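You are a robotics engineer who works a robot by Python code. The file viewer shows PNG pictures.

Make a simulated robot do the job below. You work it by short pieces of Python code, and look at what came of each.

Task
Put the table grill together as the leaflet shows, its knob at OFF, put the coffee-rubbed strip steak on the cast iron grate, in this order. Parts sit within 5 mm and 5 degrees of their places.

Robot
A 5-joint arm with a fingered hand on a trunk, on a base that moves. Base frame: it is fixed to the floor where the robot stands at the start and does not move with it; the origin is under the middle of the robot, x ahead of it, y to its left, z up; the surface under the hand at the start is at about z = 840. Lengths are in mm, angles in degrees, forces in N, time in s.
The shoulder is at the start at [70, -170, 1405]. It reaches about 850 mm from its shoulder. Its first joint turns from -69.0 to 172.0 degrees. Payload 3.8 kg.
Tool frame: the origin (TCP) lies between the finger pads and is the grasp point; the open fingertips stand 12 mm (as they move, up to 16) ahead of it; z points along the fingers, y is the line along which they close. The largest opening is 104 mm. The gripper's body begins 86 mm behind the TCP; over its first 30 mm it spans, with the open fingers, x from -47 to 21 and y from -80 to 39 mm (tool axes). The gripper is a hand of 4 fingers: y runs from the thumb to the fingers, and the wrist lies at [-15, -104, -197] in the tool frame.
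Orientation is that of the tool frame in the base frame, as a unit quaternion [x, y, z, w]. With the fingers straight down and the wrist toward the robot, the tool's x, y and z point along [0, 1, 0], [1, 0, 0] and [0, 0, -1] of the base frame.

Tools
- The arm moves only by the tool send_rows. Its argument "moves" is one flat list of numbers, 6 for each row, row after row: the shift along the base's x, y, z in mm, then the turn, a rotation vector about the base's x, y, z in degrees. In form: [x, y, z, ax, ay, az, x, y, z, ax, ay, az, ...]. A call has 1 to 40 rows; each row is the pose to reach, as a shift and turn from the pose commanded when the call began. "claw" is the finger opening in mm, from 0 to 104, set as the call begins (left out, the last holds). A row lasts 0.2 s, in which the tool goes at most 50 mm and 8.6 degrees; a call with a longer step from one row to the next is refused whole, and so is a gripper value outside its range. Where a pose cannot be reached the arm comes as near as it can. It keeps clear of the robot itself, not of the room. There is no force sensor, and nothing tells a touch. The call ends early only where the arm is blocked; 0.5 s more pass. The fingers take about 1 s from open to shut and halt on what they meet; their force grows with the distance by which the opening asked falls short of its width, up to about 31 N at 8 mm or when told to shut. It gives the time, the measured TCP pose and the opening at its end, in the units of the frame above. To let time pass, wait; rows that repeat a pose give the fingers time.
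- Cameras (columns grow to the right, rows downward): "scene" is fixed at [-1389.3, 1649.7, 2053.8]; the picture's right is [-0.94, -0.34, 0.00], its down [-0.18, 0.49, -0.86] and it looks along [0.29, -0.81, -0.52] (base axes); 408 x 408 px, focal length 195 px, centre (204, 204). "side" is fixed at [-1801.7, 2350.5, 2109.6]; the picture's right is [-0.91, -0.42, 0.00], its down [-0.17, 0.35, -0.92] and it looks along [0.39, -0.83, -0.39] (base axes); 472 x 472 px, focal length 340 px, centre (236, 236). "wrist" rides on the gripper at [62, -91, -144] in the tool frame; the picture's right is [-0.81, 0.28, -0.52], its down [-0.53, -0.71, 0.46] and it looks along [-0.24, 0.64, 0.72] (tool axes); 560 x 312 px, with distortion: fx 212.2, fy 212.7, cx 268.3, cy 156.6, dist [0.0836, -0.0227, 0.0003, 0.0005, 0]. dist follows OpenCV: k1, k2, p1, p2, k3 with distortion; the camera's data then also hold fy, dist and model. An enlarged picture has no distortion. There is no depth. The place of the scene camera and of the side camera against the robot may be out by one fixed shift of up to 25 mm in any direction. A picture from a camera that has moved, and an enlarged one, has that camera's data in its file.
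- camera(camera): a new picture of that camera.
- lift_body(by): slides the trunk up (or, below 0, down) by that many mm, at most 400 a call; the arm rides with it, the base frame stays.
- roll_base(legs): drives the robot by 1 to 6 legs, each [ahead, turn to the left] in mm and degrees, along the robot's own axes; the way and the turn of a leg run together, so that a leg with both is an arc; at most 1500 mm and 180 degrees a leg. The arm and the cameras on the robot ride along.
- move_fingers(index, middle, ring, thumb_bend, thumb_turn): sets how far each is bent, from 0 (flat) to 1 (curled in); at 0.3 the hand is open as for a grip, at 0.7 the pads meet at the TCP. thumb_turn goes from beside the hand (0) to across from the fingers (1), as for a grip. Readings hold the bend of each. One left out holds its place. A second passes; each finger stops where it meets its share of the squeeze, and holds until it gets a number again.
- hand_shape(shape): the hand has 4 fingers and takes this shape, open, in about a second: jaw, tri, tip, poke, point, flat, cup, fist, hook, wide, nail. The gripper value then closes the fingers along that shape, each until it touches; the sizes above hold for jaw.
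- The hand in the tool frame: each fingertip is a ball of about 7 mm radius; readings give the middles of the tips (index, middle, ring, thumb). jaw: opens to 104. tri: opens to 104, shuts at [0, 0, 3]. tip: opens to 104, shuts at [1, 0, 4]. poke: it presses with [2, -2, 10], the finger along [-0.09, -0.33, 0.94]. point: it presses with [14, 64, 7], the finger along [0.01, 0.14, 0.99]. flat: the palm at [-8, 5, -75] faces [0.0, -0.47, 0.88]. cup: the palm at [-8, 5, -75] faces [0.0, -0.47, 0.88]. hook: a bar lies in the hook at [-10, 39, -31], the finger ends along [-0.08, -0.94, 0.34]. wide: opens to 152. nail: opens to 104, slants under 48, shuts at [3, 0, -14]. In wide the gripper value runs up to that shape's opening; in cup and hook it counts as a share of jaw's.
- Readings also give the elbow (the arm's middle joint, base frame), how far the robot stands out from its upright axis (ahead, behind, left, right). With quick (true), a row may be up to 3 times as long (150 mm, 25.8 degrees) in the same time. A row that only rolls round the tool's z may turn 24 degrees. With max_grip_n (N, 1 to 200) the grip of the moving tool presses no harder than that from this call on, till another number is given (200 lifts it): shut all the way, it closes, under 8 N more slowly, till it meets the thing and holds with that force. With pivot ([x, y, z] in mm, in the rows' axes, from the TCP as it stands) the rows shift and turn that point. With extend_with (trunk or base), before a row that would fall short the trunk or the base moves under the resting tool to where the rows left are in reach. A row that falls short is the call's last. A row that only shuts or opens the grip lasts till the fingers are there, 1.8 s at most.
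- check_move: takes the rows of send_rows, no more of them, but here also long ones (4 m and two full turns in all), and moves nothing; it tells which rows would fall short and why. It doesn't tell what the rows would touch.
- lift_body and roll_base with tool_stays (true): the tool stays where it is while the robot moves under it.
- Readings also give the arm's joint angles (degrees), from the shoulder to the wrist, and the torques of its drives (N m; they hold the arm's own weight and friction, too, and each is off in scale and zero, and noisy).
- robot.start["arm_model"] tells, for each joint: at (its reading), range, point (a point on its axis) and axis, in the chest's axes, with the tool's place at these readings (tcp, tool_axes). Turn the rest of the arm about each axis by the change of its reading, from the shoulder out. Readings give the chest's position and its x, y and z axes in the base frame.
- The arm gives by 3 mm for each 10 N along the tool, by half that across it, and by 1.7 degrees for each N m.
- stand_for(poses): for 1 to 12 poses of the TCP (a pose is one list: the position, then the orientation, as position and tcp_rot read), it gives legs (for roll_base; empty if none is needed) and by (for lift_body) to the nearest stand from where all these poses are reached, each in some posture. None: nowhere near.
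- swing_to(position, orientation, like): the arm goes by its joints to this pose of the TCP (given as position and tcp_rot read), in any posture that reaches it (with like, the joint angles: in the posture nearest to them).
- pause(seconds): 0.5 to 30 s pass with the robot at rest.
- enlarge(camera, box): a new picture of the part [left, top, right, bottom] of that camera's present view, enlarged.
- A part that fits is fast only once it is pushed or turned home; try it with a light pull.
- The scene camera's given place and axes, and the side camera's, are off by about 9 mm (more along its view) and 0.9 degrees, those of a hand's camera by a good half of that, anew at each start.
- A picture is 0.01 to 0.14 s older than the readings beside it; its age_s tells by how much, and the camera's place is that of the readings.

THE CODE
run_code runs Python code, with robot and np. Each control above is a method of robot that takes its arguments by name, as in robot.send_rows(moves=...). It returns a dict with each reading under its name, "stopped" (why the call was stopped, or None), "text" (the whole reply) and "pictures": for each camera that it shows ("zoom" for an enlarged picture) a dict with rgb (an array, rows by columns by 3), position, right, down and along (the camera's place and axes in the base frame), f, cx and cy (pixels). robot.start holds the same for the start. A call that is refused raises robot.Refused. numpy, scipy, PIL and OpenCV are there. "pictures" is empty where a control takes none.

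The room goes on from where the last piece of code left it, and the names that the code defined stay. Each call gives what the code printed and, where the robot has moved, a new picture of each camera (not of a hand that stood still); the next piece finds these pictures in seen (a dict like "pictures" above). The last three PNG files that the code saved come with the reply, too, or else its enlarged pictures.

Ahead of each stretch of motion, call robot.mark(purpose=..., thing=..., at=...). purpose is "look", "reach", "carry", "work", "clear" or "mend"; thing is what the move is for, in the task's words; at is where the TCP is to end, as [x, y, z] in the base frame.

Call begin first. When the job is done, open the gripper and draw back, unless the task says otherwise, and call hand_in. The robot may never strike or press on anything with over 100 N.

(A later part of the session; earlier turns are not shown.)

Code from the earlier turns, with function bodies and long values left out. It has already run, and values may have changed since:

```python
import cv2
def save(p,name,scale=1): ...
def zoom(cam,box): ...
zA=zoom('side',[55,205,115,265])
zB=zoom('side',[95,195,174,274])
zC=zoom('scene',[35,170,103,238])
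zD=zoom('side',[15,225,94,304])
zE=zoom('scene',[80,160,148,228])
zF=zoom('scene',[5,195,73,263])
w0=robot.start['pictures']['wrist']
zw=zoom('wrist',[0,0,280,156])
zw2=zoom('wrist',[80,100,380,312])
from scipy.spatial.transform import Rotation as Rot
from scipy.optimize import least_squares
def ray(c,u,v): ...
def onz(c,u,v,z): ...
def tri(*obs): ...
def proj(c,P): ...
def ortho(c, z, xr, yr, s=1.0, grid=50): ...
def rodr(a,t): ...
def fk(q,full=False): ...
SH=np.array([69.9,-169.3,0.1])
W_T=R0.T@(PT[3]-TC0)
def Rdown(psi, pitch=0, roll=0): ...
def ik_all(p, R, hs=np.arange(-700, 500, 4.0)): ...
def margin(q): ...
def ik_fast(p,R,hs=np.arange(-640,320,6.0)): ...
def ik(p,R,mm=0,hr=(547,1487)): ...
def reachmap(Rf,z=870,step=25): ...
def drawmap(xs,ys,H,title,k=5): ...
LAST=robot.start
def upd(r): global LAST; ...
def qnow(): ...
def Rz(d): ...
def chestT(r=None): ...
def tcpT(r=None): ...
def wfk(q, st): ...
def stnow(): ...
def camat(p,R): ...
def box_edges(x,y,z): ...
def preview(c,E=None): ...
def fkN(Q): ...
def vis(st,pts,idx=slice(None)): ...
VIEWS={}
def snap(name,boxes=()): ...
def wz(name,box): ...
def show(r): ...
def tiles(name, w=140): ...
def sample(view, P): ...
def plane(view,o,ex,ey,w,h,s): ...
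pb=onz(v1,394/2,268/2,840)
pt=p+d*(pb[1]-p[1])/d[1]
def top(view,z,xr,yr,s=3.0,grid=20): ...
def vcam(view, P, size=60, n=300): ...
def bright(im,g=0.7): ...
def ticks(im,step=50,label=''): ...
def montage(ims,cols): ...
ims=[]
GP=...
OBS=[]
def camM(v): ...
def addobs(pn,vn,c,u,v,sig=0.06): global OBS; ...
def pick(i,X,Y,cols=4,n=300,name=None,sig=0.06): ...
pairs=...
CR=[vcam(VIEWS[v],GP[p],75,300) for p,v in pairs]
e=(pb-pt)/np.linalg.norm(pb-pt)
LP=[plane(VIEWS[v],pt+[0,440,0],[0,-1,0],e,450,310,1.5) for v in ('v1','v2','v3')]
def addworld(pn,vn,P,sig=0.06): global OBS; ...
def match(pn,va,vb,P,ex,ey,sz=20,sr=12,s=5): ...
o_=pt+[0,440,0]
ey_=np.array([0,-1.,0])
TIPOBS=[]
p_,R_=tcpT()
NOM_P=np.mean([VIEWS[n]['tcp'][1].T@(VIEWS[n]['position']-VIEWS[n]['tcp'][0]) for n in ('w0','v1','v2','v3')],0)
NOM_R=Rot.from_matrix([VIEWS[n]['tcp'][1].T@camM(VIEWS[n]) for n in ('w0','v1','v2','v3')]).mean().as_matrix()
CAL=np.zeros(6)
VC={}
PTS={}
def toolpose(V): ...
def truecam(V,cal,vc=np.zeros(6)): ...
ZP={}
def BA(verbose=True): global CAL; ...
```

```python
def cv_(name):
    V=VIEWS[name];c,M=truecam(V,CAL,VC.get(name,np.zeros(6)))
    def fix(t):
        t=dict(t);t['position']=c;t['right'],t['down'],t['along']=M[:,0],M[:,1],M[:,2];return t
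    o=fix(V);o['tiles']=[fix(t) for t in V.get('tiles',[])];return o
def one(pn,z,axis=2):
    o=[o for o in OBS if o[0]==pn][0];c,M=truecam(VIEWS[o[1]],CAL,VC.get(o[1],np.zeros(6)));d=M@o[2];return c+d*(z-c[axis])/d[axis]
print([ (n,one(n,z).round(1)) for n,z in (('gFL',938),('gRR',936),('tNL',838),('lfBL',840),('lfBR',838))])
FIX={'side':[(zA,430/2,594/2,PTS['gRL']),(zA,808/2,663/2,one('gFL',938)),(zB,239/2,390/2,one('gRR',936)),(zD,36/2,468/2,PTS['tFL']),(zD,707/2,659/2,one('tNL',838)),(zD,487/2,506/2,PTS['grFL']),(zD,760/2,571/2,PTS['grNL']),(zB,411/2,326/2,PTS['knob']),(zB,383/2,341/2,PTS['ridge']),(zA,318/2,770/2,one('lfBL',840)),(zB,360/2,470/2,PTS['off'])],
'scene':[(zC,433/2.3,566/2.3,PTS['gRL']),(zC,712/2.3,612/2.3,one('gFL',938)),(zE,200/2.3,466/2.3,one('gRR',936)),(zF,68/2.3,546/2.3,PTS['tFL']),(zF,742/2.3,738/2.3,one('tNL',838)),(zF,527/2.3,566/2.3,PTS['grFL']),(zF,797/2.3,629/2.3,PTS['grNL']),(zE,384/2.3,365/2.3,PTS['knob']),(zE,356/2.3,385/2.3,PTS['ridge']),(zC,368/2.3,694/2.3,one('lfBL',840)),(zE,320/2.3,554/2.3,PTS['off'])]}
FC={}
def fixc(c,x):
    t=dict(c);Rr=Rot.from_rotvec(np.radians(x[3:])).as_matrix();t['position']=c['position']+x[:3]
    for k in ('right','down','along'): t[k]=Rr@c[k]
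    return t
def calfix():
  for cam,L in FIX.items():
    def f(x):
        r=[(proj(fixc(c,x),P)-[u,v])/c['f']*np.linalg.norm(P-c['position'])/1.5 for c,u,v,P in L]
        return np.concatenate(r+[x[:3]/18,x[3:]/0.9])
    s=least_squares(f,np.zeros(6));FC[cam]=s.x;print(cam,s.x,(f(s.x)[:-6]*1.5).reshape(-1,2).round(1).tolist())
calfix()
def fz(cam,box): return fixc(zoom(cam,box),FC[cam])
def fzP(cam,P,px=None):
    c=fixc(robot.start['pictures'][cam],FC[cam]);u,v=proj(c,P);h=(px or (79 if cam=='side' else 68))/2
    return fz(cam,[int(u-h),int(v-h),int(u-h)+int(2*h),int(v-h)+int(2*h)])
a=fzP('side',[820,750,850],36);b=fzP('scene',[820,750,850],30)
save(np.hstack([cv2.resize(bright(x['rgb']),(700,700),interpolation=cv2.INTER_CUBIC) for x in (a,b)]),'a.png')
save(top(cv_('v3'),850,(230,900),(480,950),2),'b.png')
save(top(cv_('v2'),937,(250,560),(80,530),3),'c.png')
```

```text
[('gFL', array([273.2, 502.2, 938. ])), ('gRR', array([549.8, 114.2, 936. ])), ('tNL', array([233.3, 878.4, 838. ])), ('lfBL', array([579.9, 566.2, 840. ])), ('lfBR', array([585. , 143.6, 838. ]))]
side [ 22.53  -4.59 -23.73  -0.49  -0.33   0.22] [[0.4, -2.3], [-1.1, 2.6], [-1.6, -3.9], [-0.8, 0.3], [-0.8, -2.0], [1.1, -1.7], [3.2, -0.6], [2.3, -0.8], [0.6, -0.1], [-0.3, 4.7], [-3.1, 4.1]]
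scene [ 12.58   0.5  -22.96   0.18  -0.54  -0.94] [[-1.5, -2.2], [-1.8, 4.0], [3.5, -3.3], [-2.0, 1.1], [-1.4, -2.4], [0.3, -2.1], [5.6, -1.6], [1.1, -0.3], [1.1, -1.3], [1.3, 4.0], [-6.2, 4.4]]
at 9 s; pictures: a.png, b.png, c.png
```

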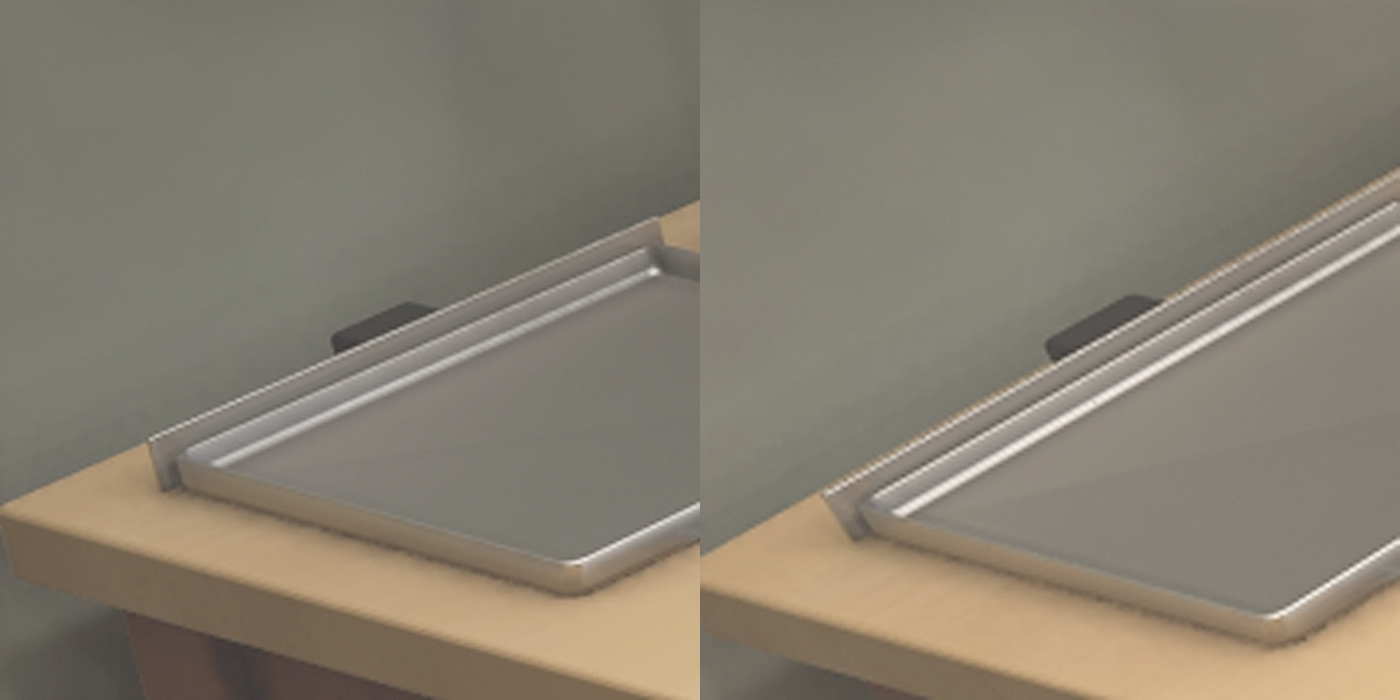

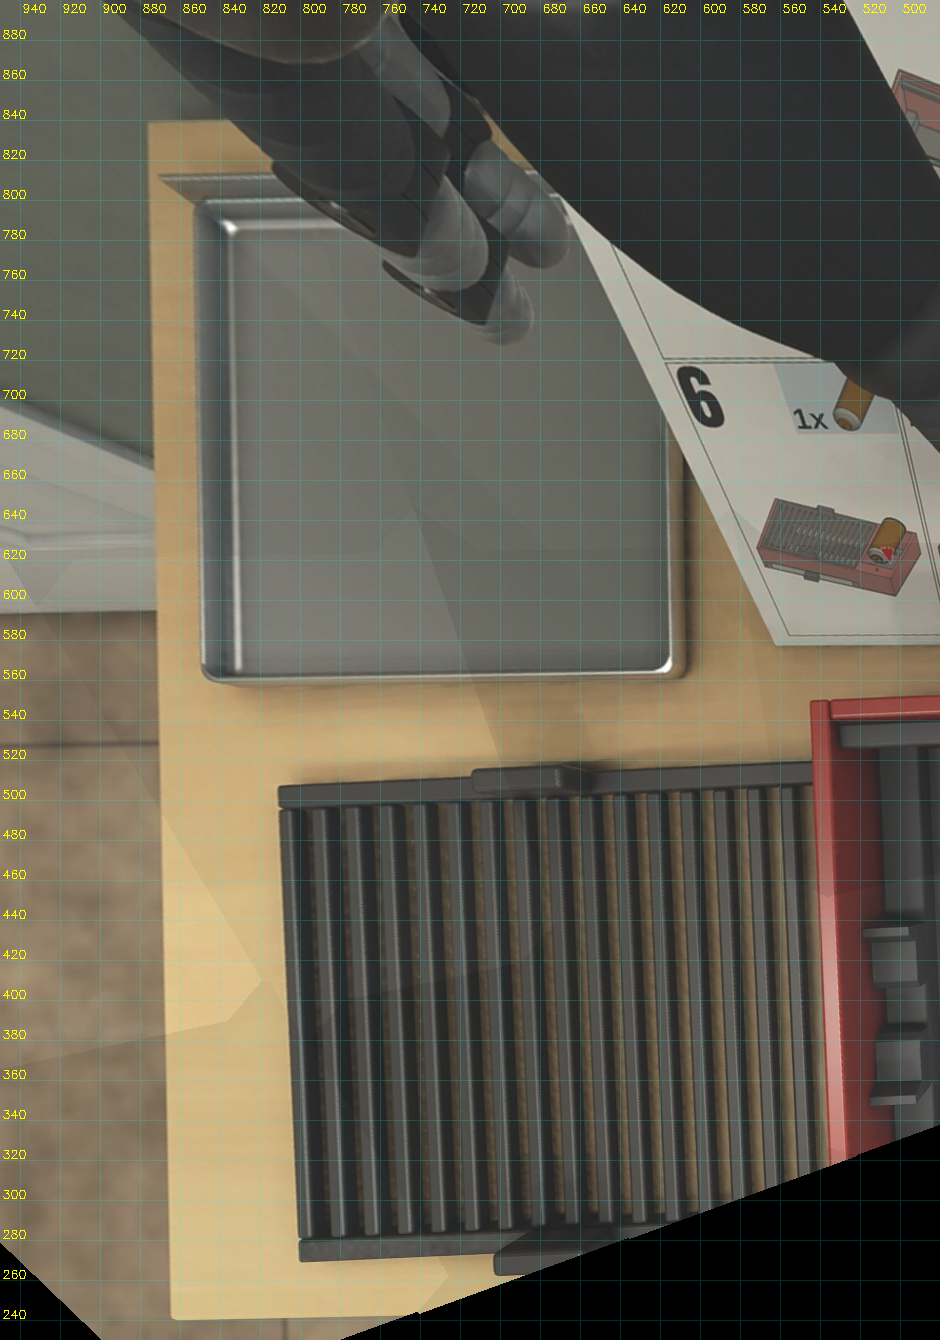

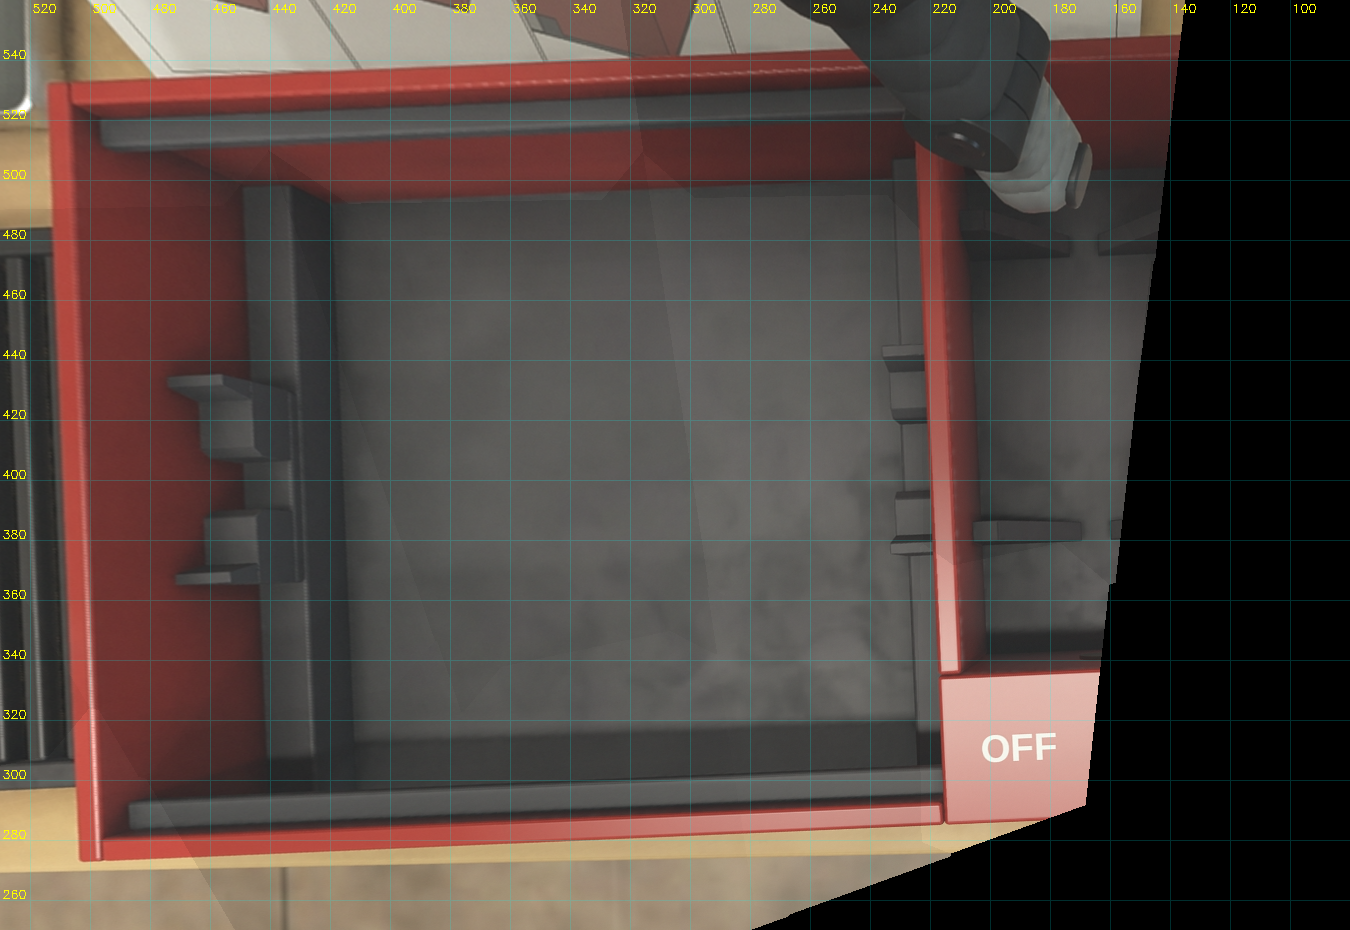

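```python
def fixview(name,cam,boxes):
    V=dict(robot.camera(camera=cam)['pictures'][cam]);V['tiles']=[zoom(cam,b) for b in boxes];V['fixed']=cam;VIEWS[name]=V
fixview('S0','side',[[x,y,x+60,y+60] for x,y in [(12,235),(55,240),(55,195),(100,200),(100,230)]])
fixview('C0','scene',[[x,y,x+52,y+52] for x,y in [(5,205),(45,200),(45,170),(85,165),(85,190)]])
_truecam=truecam
def truecam(V,cal,vc=np.zeros(6)):
    if 'fixed' in V:
        x=FC[V['fixed']] if not vc.any() else vc
        return V['position']+x[:3],Rot.from_rotvec(np.radians(x[3:])).as_matrix()@camM(V)
    return _truecam(V,cal,vc)
def cropset(prs,size=60,name='b.png',cols=4,g=0.7):
    global pairs,CR
    pairs=prs;CR=[]
    for p,v in prs:
        P=np.array(PTS.get(p,GP.get(p)),float);V=VIEWS[v];c,M=truecam(V,CAL,VC.get(v,np.zeros(6)))
        Pn=V['position']+camM(V)@(M.T@(P-c))
        CR.append(vcam(V,Pn,size,300))
    ims=[]
    for i,c in enumerate(CR):
        im=ticks(bright(c['rgb'],g),50,'%d %s %s'%(i,*prs[i]))
        for d in ((150,138,150,144),(150,156,150,162),(138,150,144,150),(156,150,162,150)): cv2.line(im,d[:2],d[2:],(0,255,0),1)
        ims.append(im)
    save(montage(ims,cols),name)
GP.update({'gFL':one('gFL',938),'gRR':one('gRR',936),'tNL':one('tNL',838),'lfBL':one('lfBL',840),'lfTL':[728,566,1100],'gFR':[290,105,936]})
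L=['gRL','gFL','gRR','off','tFL','tNL','grFL','grNL','lfBL','lfTL']
cropset([(p,v) for v in ('S0','C0') for p in L],60,'b.png',4)
```

```text
at 9 s; pictures: b.png
```

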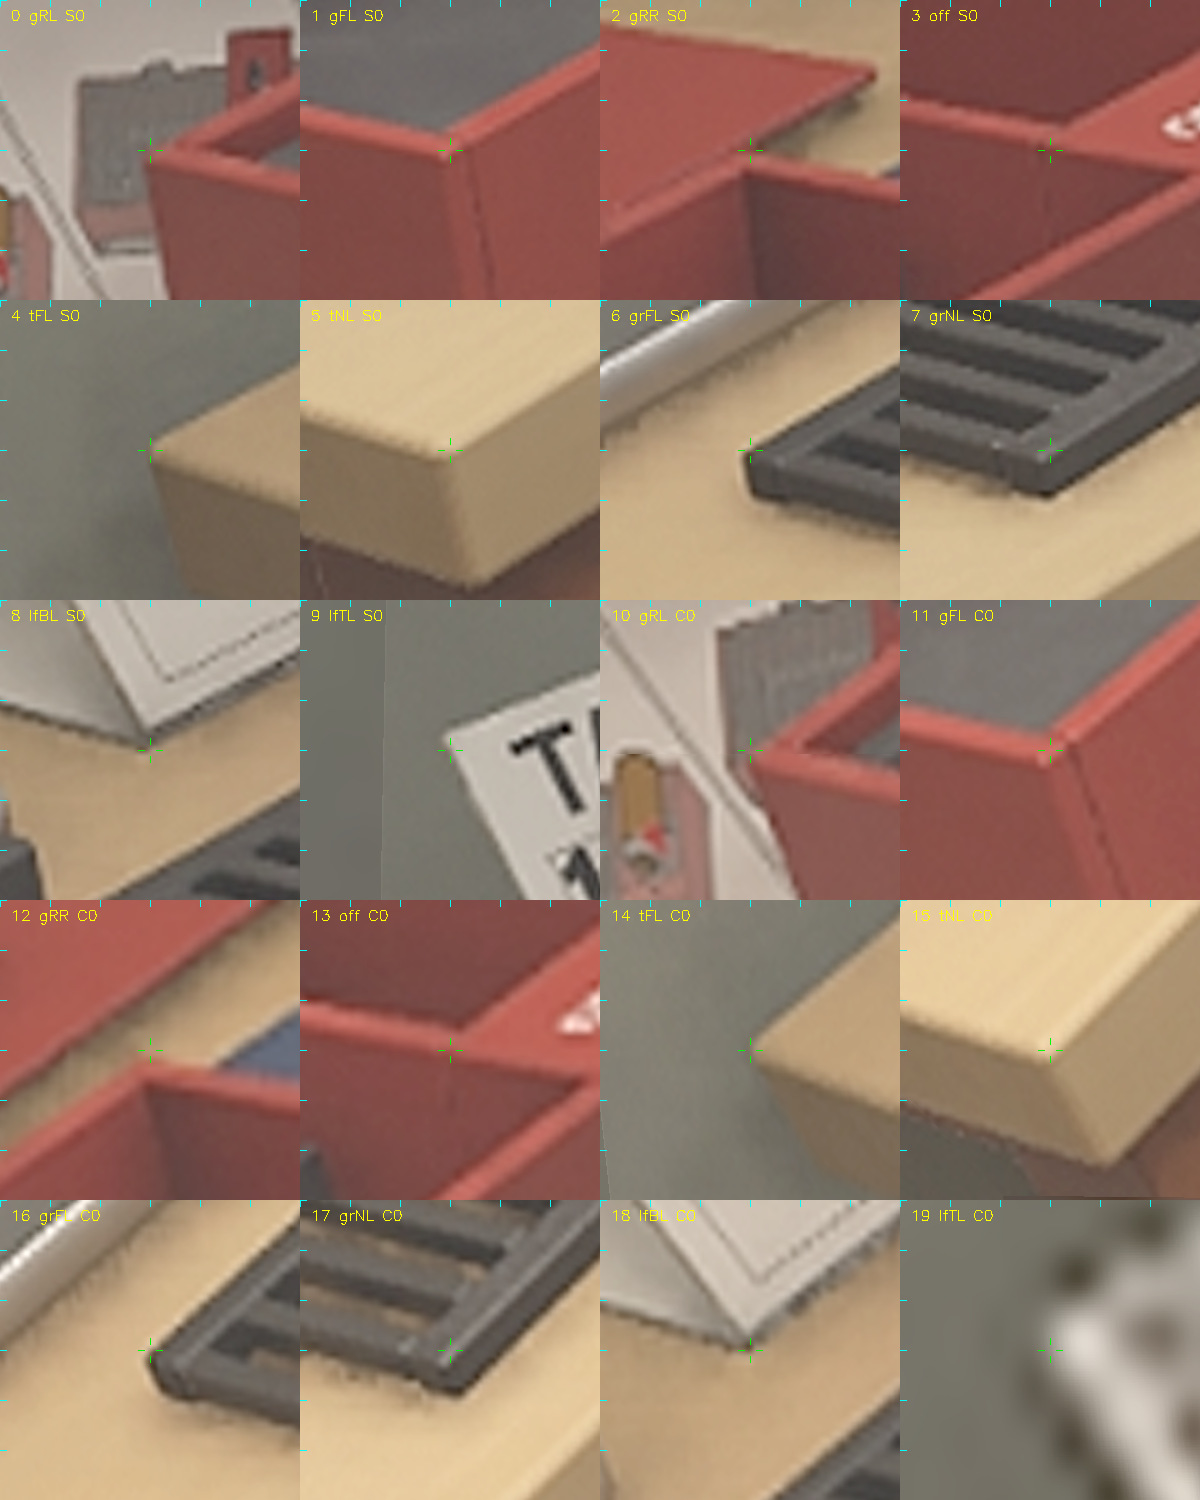

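```python
for i,(X,Y) in enumerate([(145,156),(447,157),(745,155),(1044,147),(149,453),(447,461),(741,456),(1043,463),(146,735),(443,740),(751,758),(1046,764),(145,1062),(442,1048),(750,1051),(1045,1062),(144,1354),(441,1362),(748,1338)]): pick(i,X,Y,sig=0.02)
for vn,cz,uv in (('S0',zB,{'knob':(411/2,326/2),'ridge':(383/2,341/2)}),('C0',zE,{'knob':(384/2.3,365/2.3),'ridge':(356/2.3,385/2.3)})):
    for k,(u,v) in uv.items(): addobs(k,vn,cz,u,v,0.04)
addobs('lfTL','C0',zC,78/2.3,363/2.3,0.04)
ZG=[(['gRL','gFL','gRR','off'],0.5),(['tFL','tNL','t2'],1.5),(['grFL','grNL'],0.5),(['mntA','mntA2','mntB','mntB2'],0.5),(['blkA','blkB'],0.5),(['tentN','tentF'],0.5)]
def BA(verbose=True):
    global CAL
    cnt={}
    for o in OBS: cnt[o[0]]=cnt.get(o[0],0)+1
    ob=[o for o in OBS if cnt[o[0]]>1];pn=sorted({o[0] for o in ob});vn=sorted({o[1] for o in ob})
    X0=[]
    for n in pn:
        A=np.zeros((3,3));b=np.zeros(3)
        for o in ob:
            if o[0]==n:
                c,M=truecam(VIEWS[o[1]],CAL);d=M@o[2];d/=np.linalg.norm(d);Q=np.eye(3)-np.outer(d,d);A+=Q;b+=Q@c
        X0.append(np.linalg.solve(A,b))
    pi=np.array([pn.index(o[0]) for o in ob]);vi=np.array([vn.index(o[1]) for o in ob]);D=np.array([o[2]/np.linalg.norm(o[2]) for o in ob]);SG=np.radians([o[3] for o in ob])
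    fx=np.array(['fixed' in VIEWS[n] for n in vn]);sp=np.where(fx,18,0.6)[:,None];sr=np.where(fx,0.9,0.08)[:,None]
    def f(x):
        cal=x[:6];vc=x[6:6+6*len(vn)].reshape(-1,6);X=x[6+6*len(vn):].reshape(-1,3)
        cs=[truecam(VIEWS[n],cal,vc[i]) for i,n in enumerate(vn)];C=np.array([c[0] for c in cs]);M=np.array([c[1] for c in cs])
        d=np.einsum('nji,nj->ni',M[vi],X[pi]-C[vi]);d/=np.linalg.norm(d,axis=1)[:,None]
        r=[((d-D)/SG[:,None]).ravel(),cal[:3]/5,cal[3:]/0.5,(vc[:,:3]/sp).ravel(),(vc[:,3:]/sr).ravel()]
        Mc=NOM_R@Rot.from_rotvec(np.radians(cal[3:])).as_matrix()
        for P,dd,sg in TIPOBS:
            q=Mc.T@(P-NOM_P-cal[:3]);r.append((q/np.linalg.norm(q)-dd/np.linalg.norm(dd))/np.radians(sg))
        for g,s in ZG:
            z=np.array([X[pn.index(n)][2] for n in g if n in pn])
            if len(z)>1: r.append((z-z.mean())/s)
        return np.concatenate(r)
    v0=[FC[VIEWS[n]['fixed']] if 'fixed' in VIEWS[n] else VC.get(n,np.zeros(6)) for n in vn]
    x0=np.concatenate([CAL,np.ravel(v0),np.ravel(X0)])
    s=least_squares(f,x0,loss='soft_l1',f_scale=2.0,x_scale='jac');x=s.x;CAL=x[:6]
    cov=np.linalg.inv(s.jac.T@s.jac)
    for i,n in enumerate(vn):
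        VC[n]=x[6+6*i:12+6*i]
        if fx[i]: FC[VIEWS[n]['fixed']]=VC[n]
    for i,n in enumerate(pn): PTS[n]=x[6+6*len(vn)+3*i:][:3]
    r=f(x);ro=np.linalg.norm(r[:3*len(ob)].reshape(-1,3),axis=1)
    print('cal',CAL,'sd',np.sqrt(np.diag(cov)[:6]),'rms',np.sqrt((ro**2).mean()).round(2),'bad',[(ob[i][0],ob[i][1],ro[i].round(1)) for i in np.where(ro>2.5)[0]])
    if verbose:
        for n in vn: print(n,VC[n])
        for n in pn:
            if not n[2:].isdigit(): print(n,PTS[n].round(1),end='; ')
BA()
# grill frame: origin front-left outer top corner; gx to the rear, gy to the left
def gframe():
    global GO,GX,GY,GA
    a1=np.arctan2(*(PTS['gRL']-PTS['gFL'])[[1,0]]);a2=np.arctan2(*(PTS['gRL']-PTS['gRR'])[[1,0]])-np.pi/2
    GA=(a1+2*a2)/3;GX=np.array([np.cos(GA),np.sin(GA),0]);GY=np.array([-np.sin(GA),np.cos(GA),0]);GO=PTS['gFL']*[1,1,0];print('\nang',np.degrees([a1,a2]))
gframe()
def G(x,y,z): return GO+GX*x+GY*y+np.array([0,0,z])
def toG(P): d=np.array(P)-GO;return np.array([d@GX,d@GY,d[2]])
print(toG(PTS['gRR']),toG(PTS['gRL']),toG(PTS['off']))
def gridim(im,s,u0,v0,du,dv,step=20,al=0.2):
    im=np.ascontiguousarray(im);ov=im.copy();tx=[];Hh,Ww=im.shape[:2]
    for u in np.arange(-2000,2000,step):
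        c=(u-u0)*du*s
        if 0<=c<Ww: cv2.line(ov,(int(round(c-.5)),0),(int(round(c-.5)),Hh),(0,255,255),1);tx.append((str(int(u)),(int(c)+2,12)))
        c=(u-v0)*dv*s
        if 0<=c<Hh: cv2.line(ov,(0,int(round(c-.5))),(Ww,int(round(c-.5))),(0,255,255),1);tx.append((str(int(u)),(2,int(c)-2)))
    im=cv2.addWeighted(im,1-al,ov,al,0)
    for t,p in tx: cv2.putText(im,t,p,0,0.4,(255,255,0),1)
    return im
ims=[gridim(bright(plane(cv_(n),G(0,20,950),-GY,[0,0,-1],440,130,3)),3,20,950,-1,-1) for n in ('S0','C0')]
save(np.vstack(ims),'a.png')
```

```text
cal [-4.51 -0.06 -8.67  0.15  0.24  0.13] sd [1.15 1.66 2.09 0.13 0.15 0.08] rms 0.4 bad []
C0 [-1.15  2.89 -6.62  0.08 -0.26 -0.74]
S0 [ 8.18  4.41 -9.11 -0.57 -0.11  0.31]
v1 [ 0.27  0.08  0.22  0.   -0.02 -0.01]
v2 [-0.47 -0.43 -0.13 -0.01  0.03  0.  ]
v3 [ 0.2   0.25 -0.1   0.   -0.02  0.01]
w0 [-0.03  0.07  0.03  0.01  0.01  0.  ]
blkA [ 592.3 -217.9  852. ]; blkB [ 617.1 -217.3  851.9]; gFL [271.  501.9 938.2]; gRL [530.4 512.6 938.3]; gRR [547.9 113.9 937.9]; grFL [505.9 812.5 849.4]; grNL [266.5 801.5 849.5]; knob [ 675.1 -219.8  859.6]; knobO [ 664.  -209.2  860. ]; lfBL [578.2 565.  842.9]; lfTL [ 729.4  566.  1103.9]; mntA [439.6 480.7 909.1]; mntA2 [438.2 500.7 909.2]; mntB [363.5 477.7 908.8]; mntB2 [362.9 497.6 909.3]; off [333.3 215.4 938.1]; ridge [ 666.6 -173.   861.8]; t2 [ 874.7 -281.2  836.5]; tFL [850.2 892.5 836.3]; tNL [229.9 880.3 836.8]; tentF [ 694.6 -172.4  841.6]; tentN [ 636.1 -174.1  841.3]; 
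ang [2.36 2.52]
[ 259.95 -399.57  937.94] [259.58  -0.48 938.28] [  49.94 -288.89  938.11]
at 9 s; pictures: a.png
```

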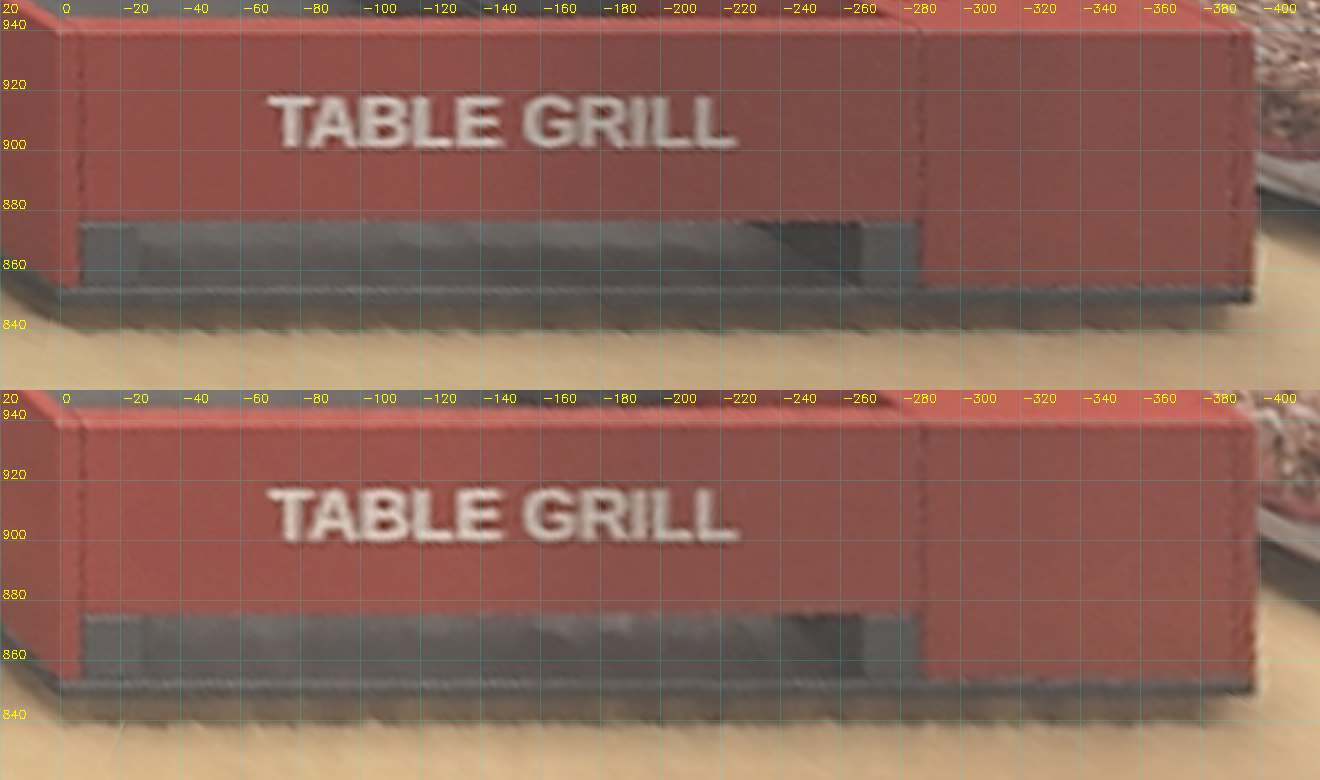

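```python
a=fz('scene',[0,220,130,350]);b=fz('side',[0,260,160,420])
ims=[top(x,0,(200,1000),(-400,1400),0.75,100) for x in (a,b)]
save(np.vstack(ims),'a.png')
GP.update({'plT':[806,861,865],'plB':[806,861,840],'hA':[838,755,858],'hB':[838,715,858],'plR':[808,605,865],'trNL':[562,850,855],'trNR':[562,612,855]})
cropset([(p,v) for p in ('plT','hA','trNL','trNR') for v in ('S0','C0','v2','v3')],70,'b.png',4)
```

```text
at 9 s; pictures: a.png, b.png
```

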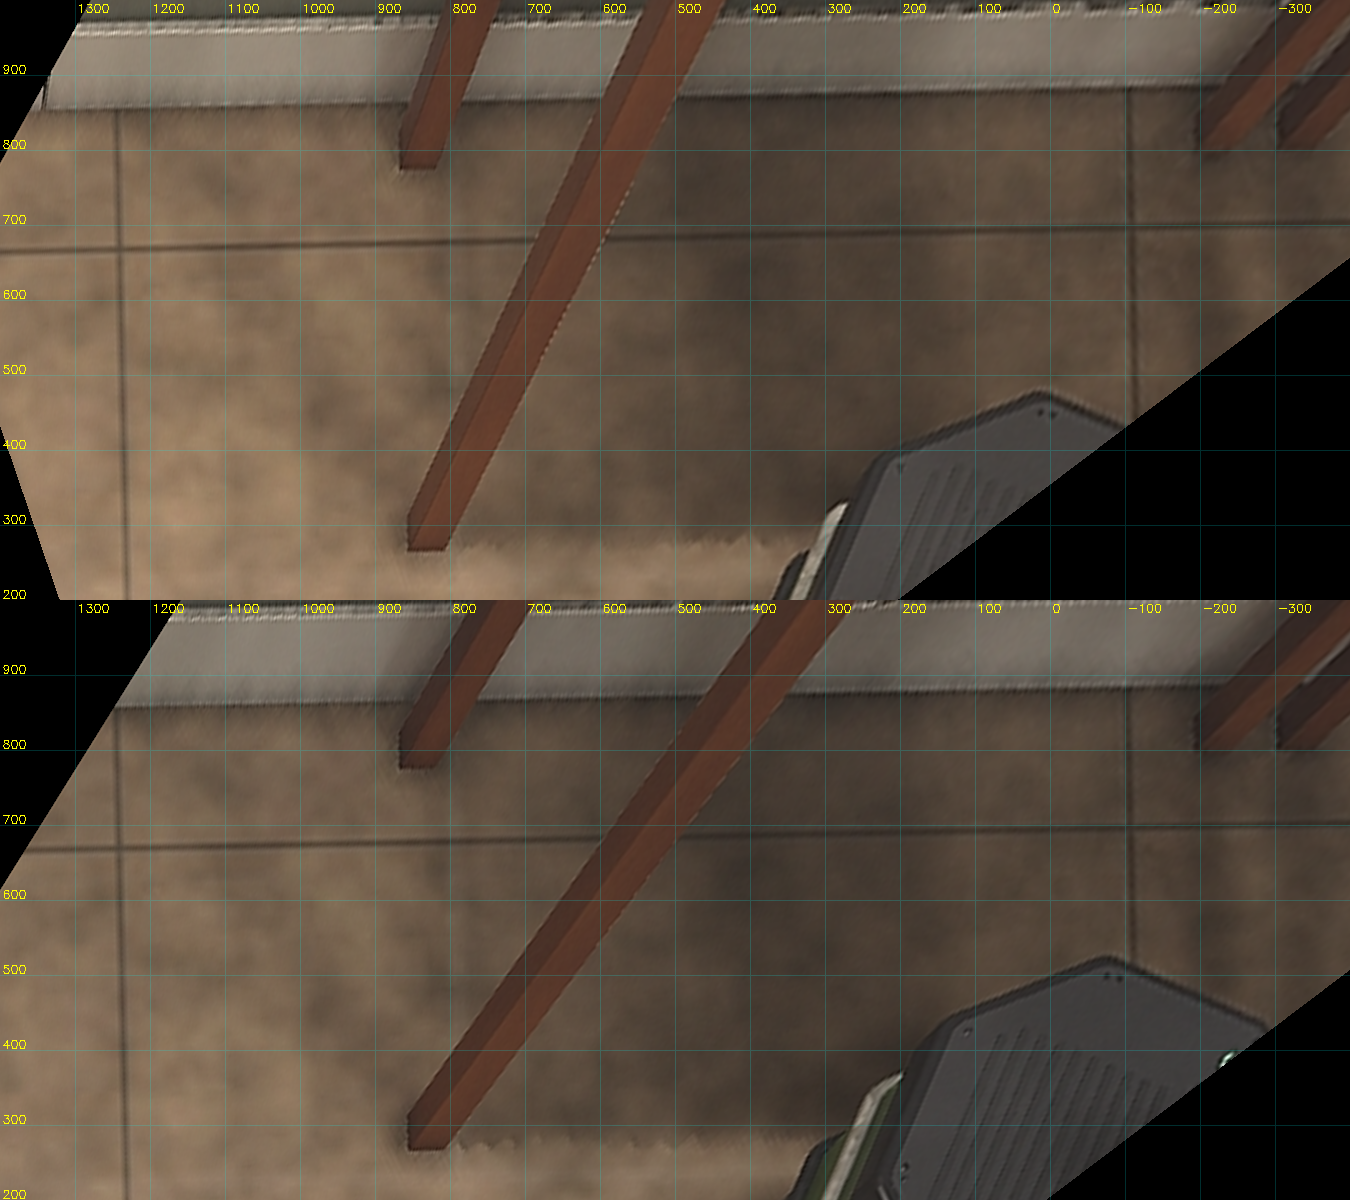

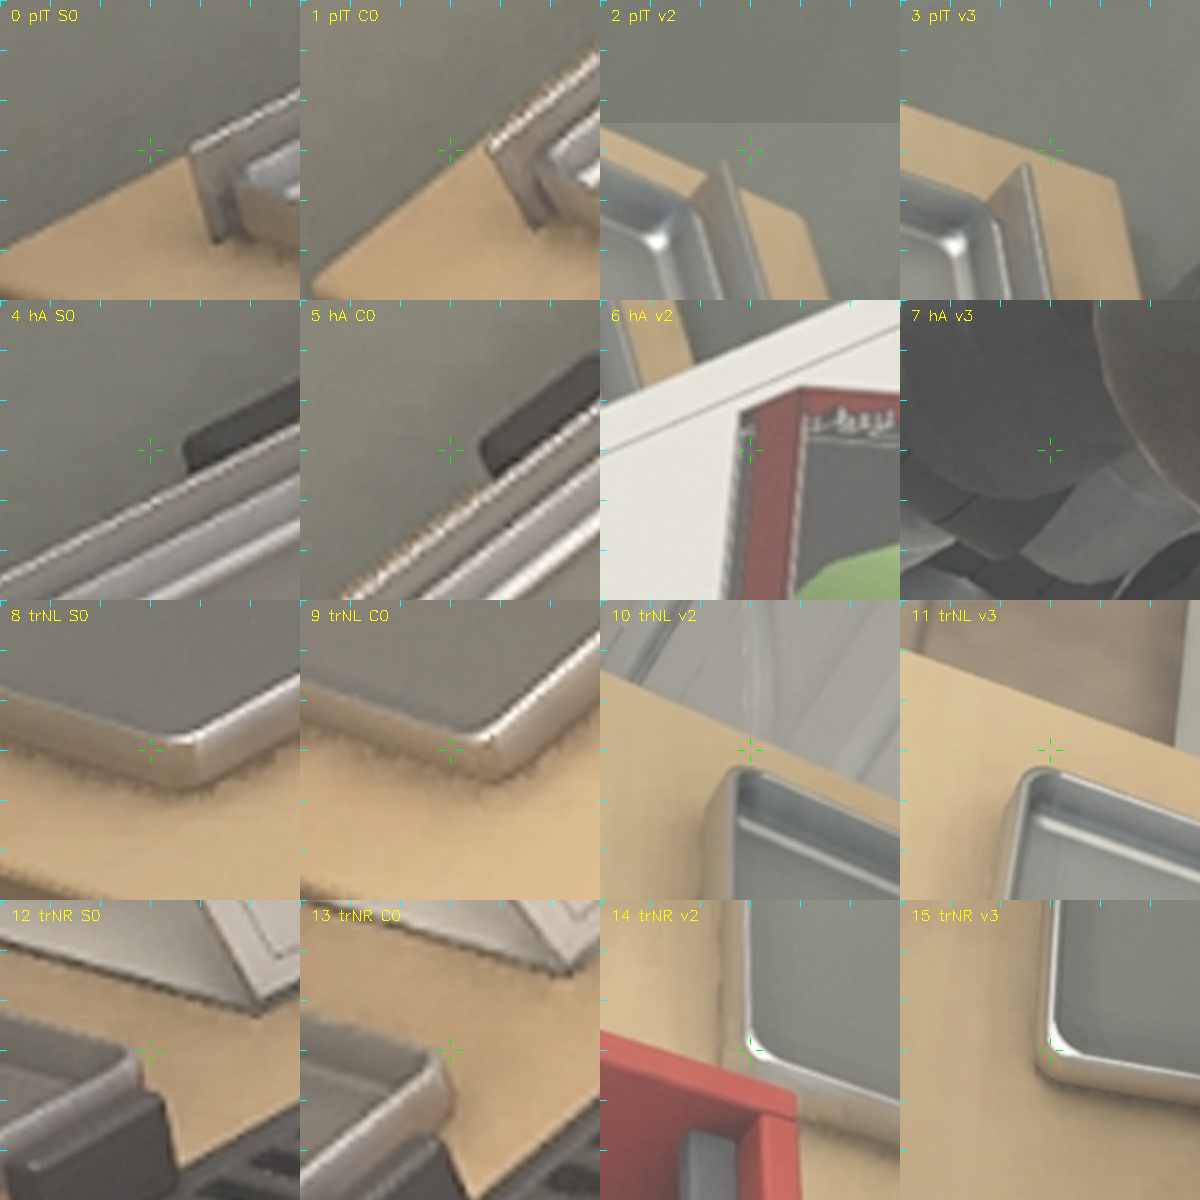

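```python
def tp(pn):
    A=np.zeros((3,3));b=np.zeros(3);rs=[]
    for o in OBS:
        if o[0]==pn:
            c,M=truecam(VIEWS[o[1]],CAL,VC.get(o[1],np.zeros(6)));d=M@o[2];d/=np.linalg.norm(d);Q=np.eye(3)-np.outer(d,d);A+=Q;b+=Q@c;rs.append((c,Q))
    X=np.linalg.solve(A,b);PTS[pn]=X;return X.round(1),[round(float(np.linalg.norm(Q@(X-c))),1) for c,Q in rs]
pick(0,189,152,sig=.02);pick(1,488,147,sig=.02);pick(2,723,159);pick(3,1026,164);print('plate top left',tp('plT'))
pick(4,180,440);pick(5,477,446);print('handle',tp('hA'),[one('hA',z) for z in (850,855,860,865)])
OBS=[o for o in OBS if o[0]!='hA']
ims=[top(cv_(n),z,(540,880),(580,900),2) for n,z in (('S0',863),('C0',863),('v3',855),('S0',855))]
save(montage([bright(i) for i in ims],2),'a.png')
pb2=np.array([583,143,842.]);pt2=np.array([733,143,1104.]);e2=(pb2-pt2)/np.linalg.norm(pb2-pt2)
save(np.hstack([plane(cv_('v1'),pt2+[0,170,0]+e2*195,[0,-1,0],e2,165,70,6),plane(cv_('v3'),pt2+[0,315,0]+e2*25,[0,-1,0],e2,60,70,6)]),'b.png')
```

```text
plate top left (array([798.8, 855.1, 863.2]), [0.1, 0.2, 0.5, 0.6])
handle (array([823.7, 754.7, 862.8]), [0.7, 0.7]) [array([852.4 , 737.57, 850.  ]), array([841.82, 744.03, 855.  ]), array([831.25, 750.5 , 860.  ]), array([820.67, 756.97, 865.  ])]
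at 9 s; pictures: a.png, b.png
```

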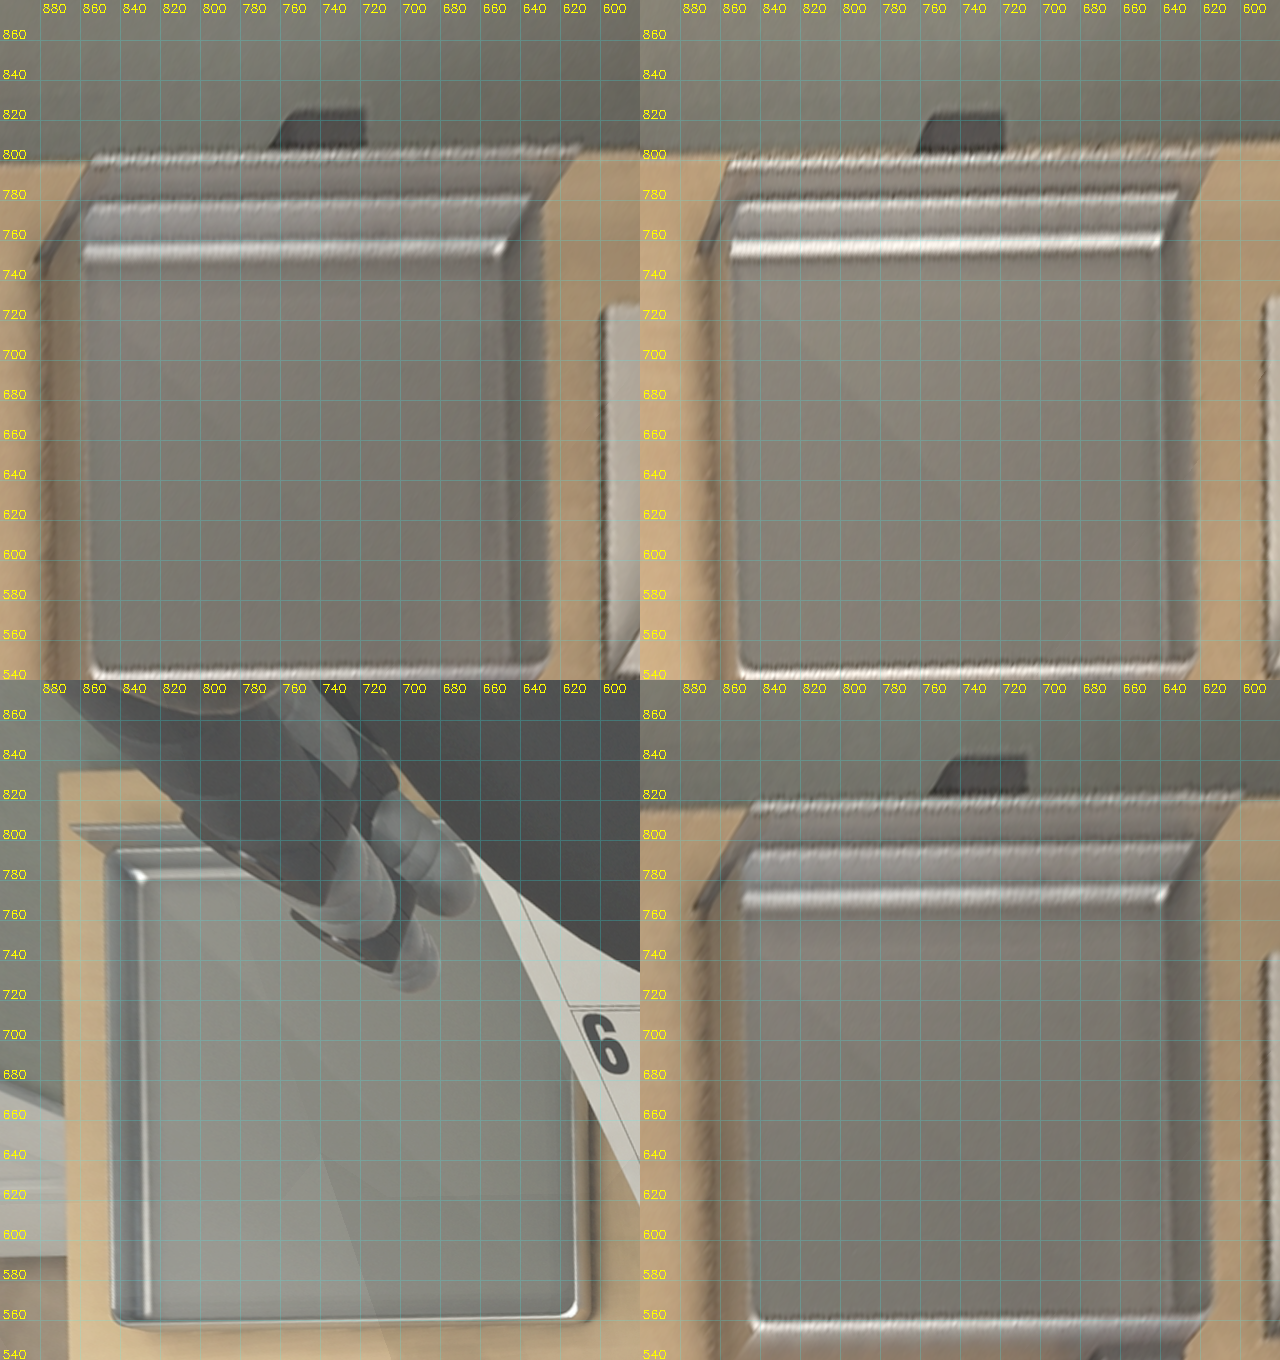

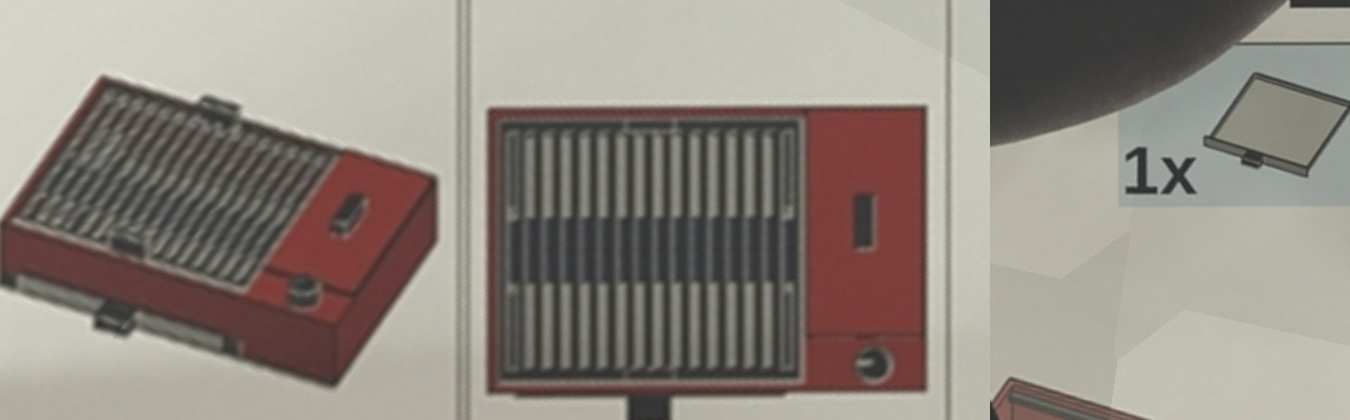

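```python
def reachmap(Rf,z=870,step=25,xr=(850,-300),yr=(300,-950)):
    xs=np.arange(xr[0],xr[1],-step);ys=np.arange(yr[0],yr[1],-step)
    H=np.full((len(xs),len(ys)),np.nan)
    for i,x in enumerate(xs):
        for j,y in enumerate(ys):
            W=np.array([x,y,z])+Rf@W_T
            if np.hypot(*(W-SH)[:2])>626: continue
            s=ik([x,y,z],Rf,2,(1000,1487))
            if s: H[i,j]=max(h for q,h in s)
    return xs,ys,H
ims=[]
for pit,rol in ((-10,0),(-20,0),(-10,12),(-10,-12)):
    for ps in (90,150,180,-160,-140):
        ims.append(drawmap(*reachmap(Rdown(ps,pit,rol)),'psi %d p%d r%d'%(ps,pit,rol)))
save(montage(ims,5),'a.png')
```

```text
at 9 s; pictures: a.png
```

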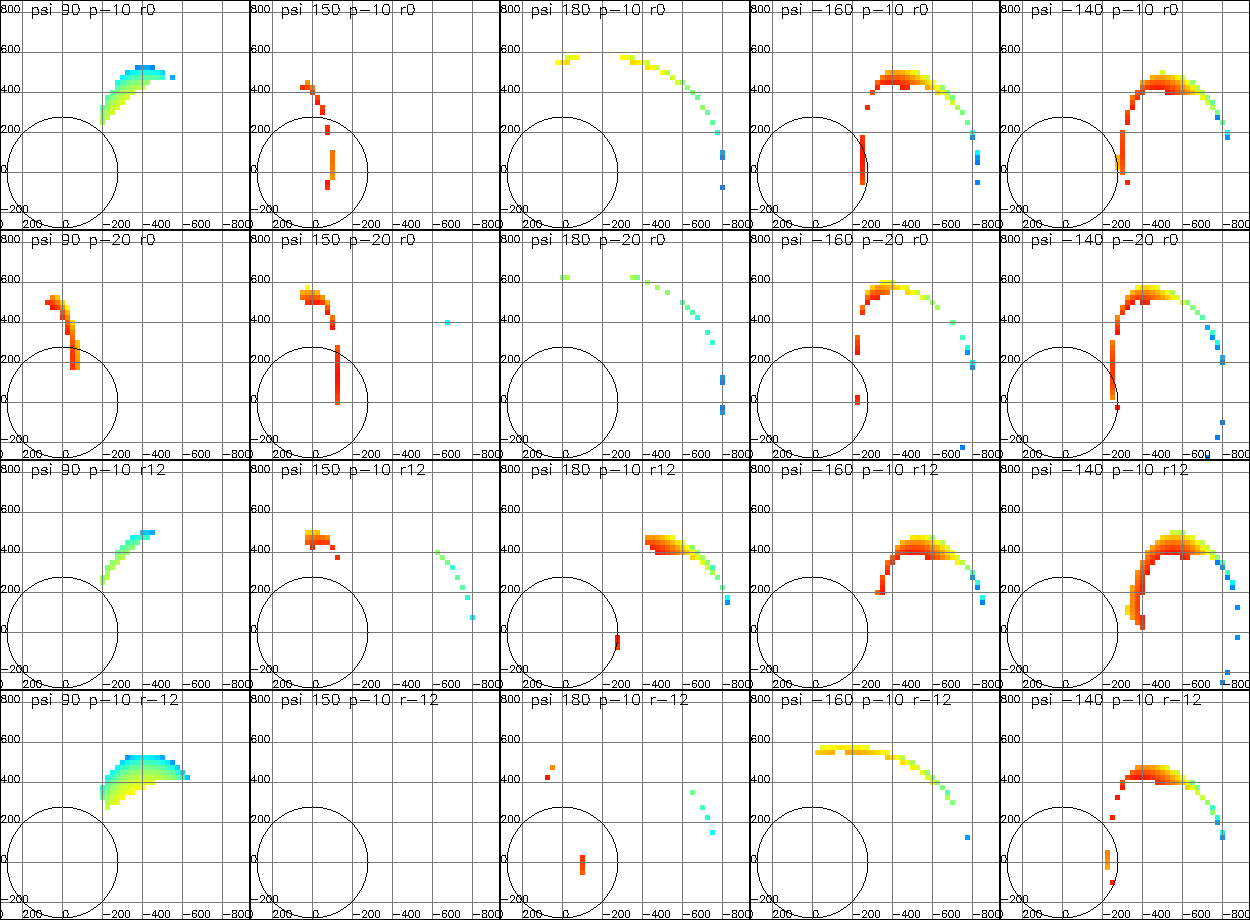

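```python
st=stnow();B=Rz(st[2])
def rob(p): return B@np.array(p,float)+[st[0],st[1],0]
def wire(c,E,col=(0,255,0),im=None):
    im=np.ascontiguousarray(c['rgb']).copy() if im is None else im
    for a,b in E:
        uv=proj(c,np.linspace(a,b,8))
        for i in range(7):
            if np.abs(uv[i:i+2]).max()<5000: cv2.line(im,tuple(int(round(v-.5)) for v in uv[i]),tuple(int(round(v-.5)) for v in uv[i+1]),col,1)
    return im
h=st[3]
E=[(rob(a),rob(b)) for a,b in box_edges((-175,-55),(-125,125),(290,870))+box_edges((-30,170),(-100,100),(h-250,h+60))]
oc=[rob([276*np.cos(t),276*np.sin(t),260]) for t in np.radians(np.arange(22.5,400,45))];E+=list(zip(oc[:-1],oc[1:]))
oc=[rob([300*np.cos(t),300*np.sin(t),100]) for t in np.radians(np.arange(0,361,15))];E+=list(zip(oc[:-1],oc[1:]))
ims=[]
for cam,box in (('side',[120,255,220,355]),('scene',[105,215,180,290]),('side',[110,130,230,250]),('scene',[75,115,165,205])):
    c=fz(cam,box);c['rgb']=bright(c['rgb']);ims.append(cv2.resize(wire(c,E),(600,600)))
save(montage(ims,2),'a.png')
```

```text
at 9 s; pictures: a.png
```

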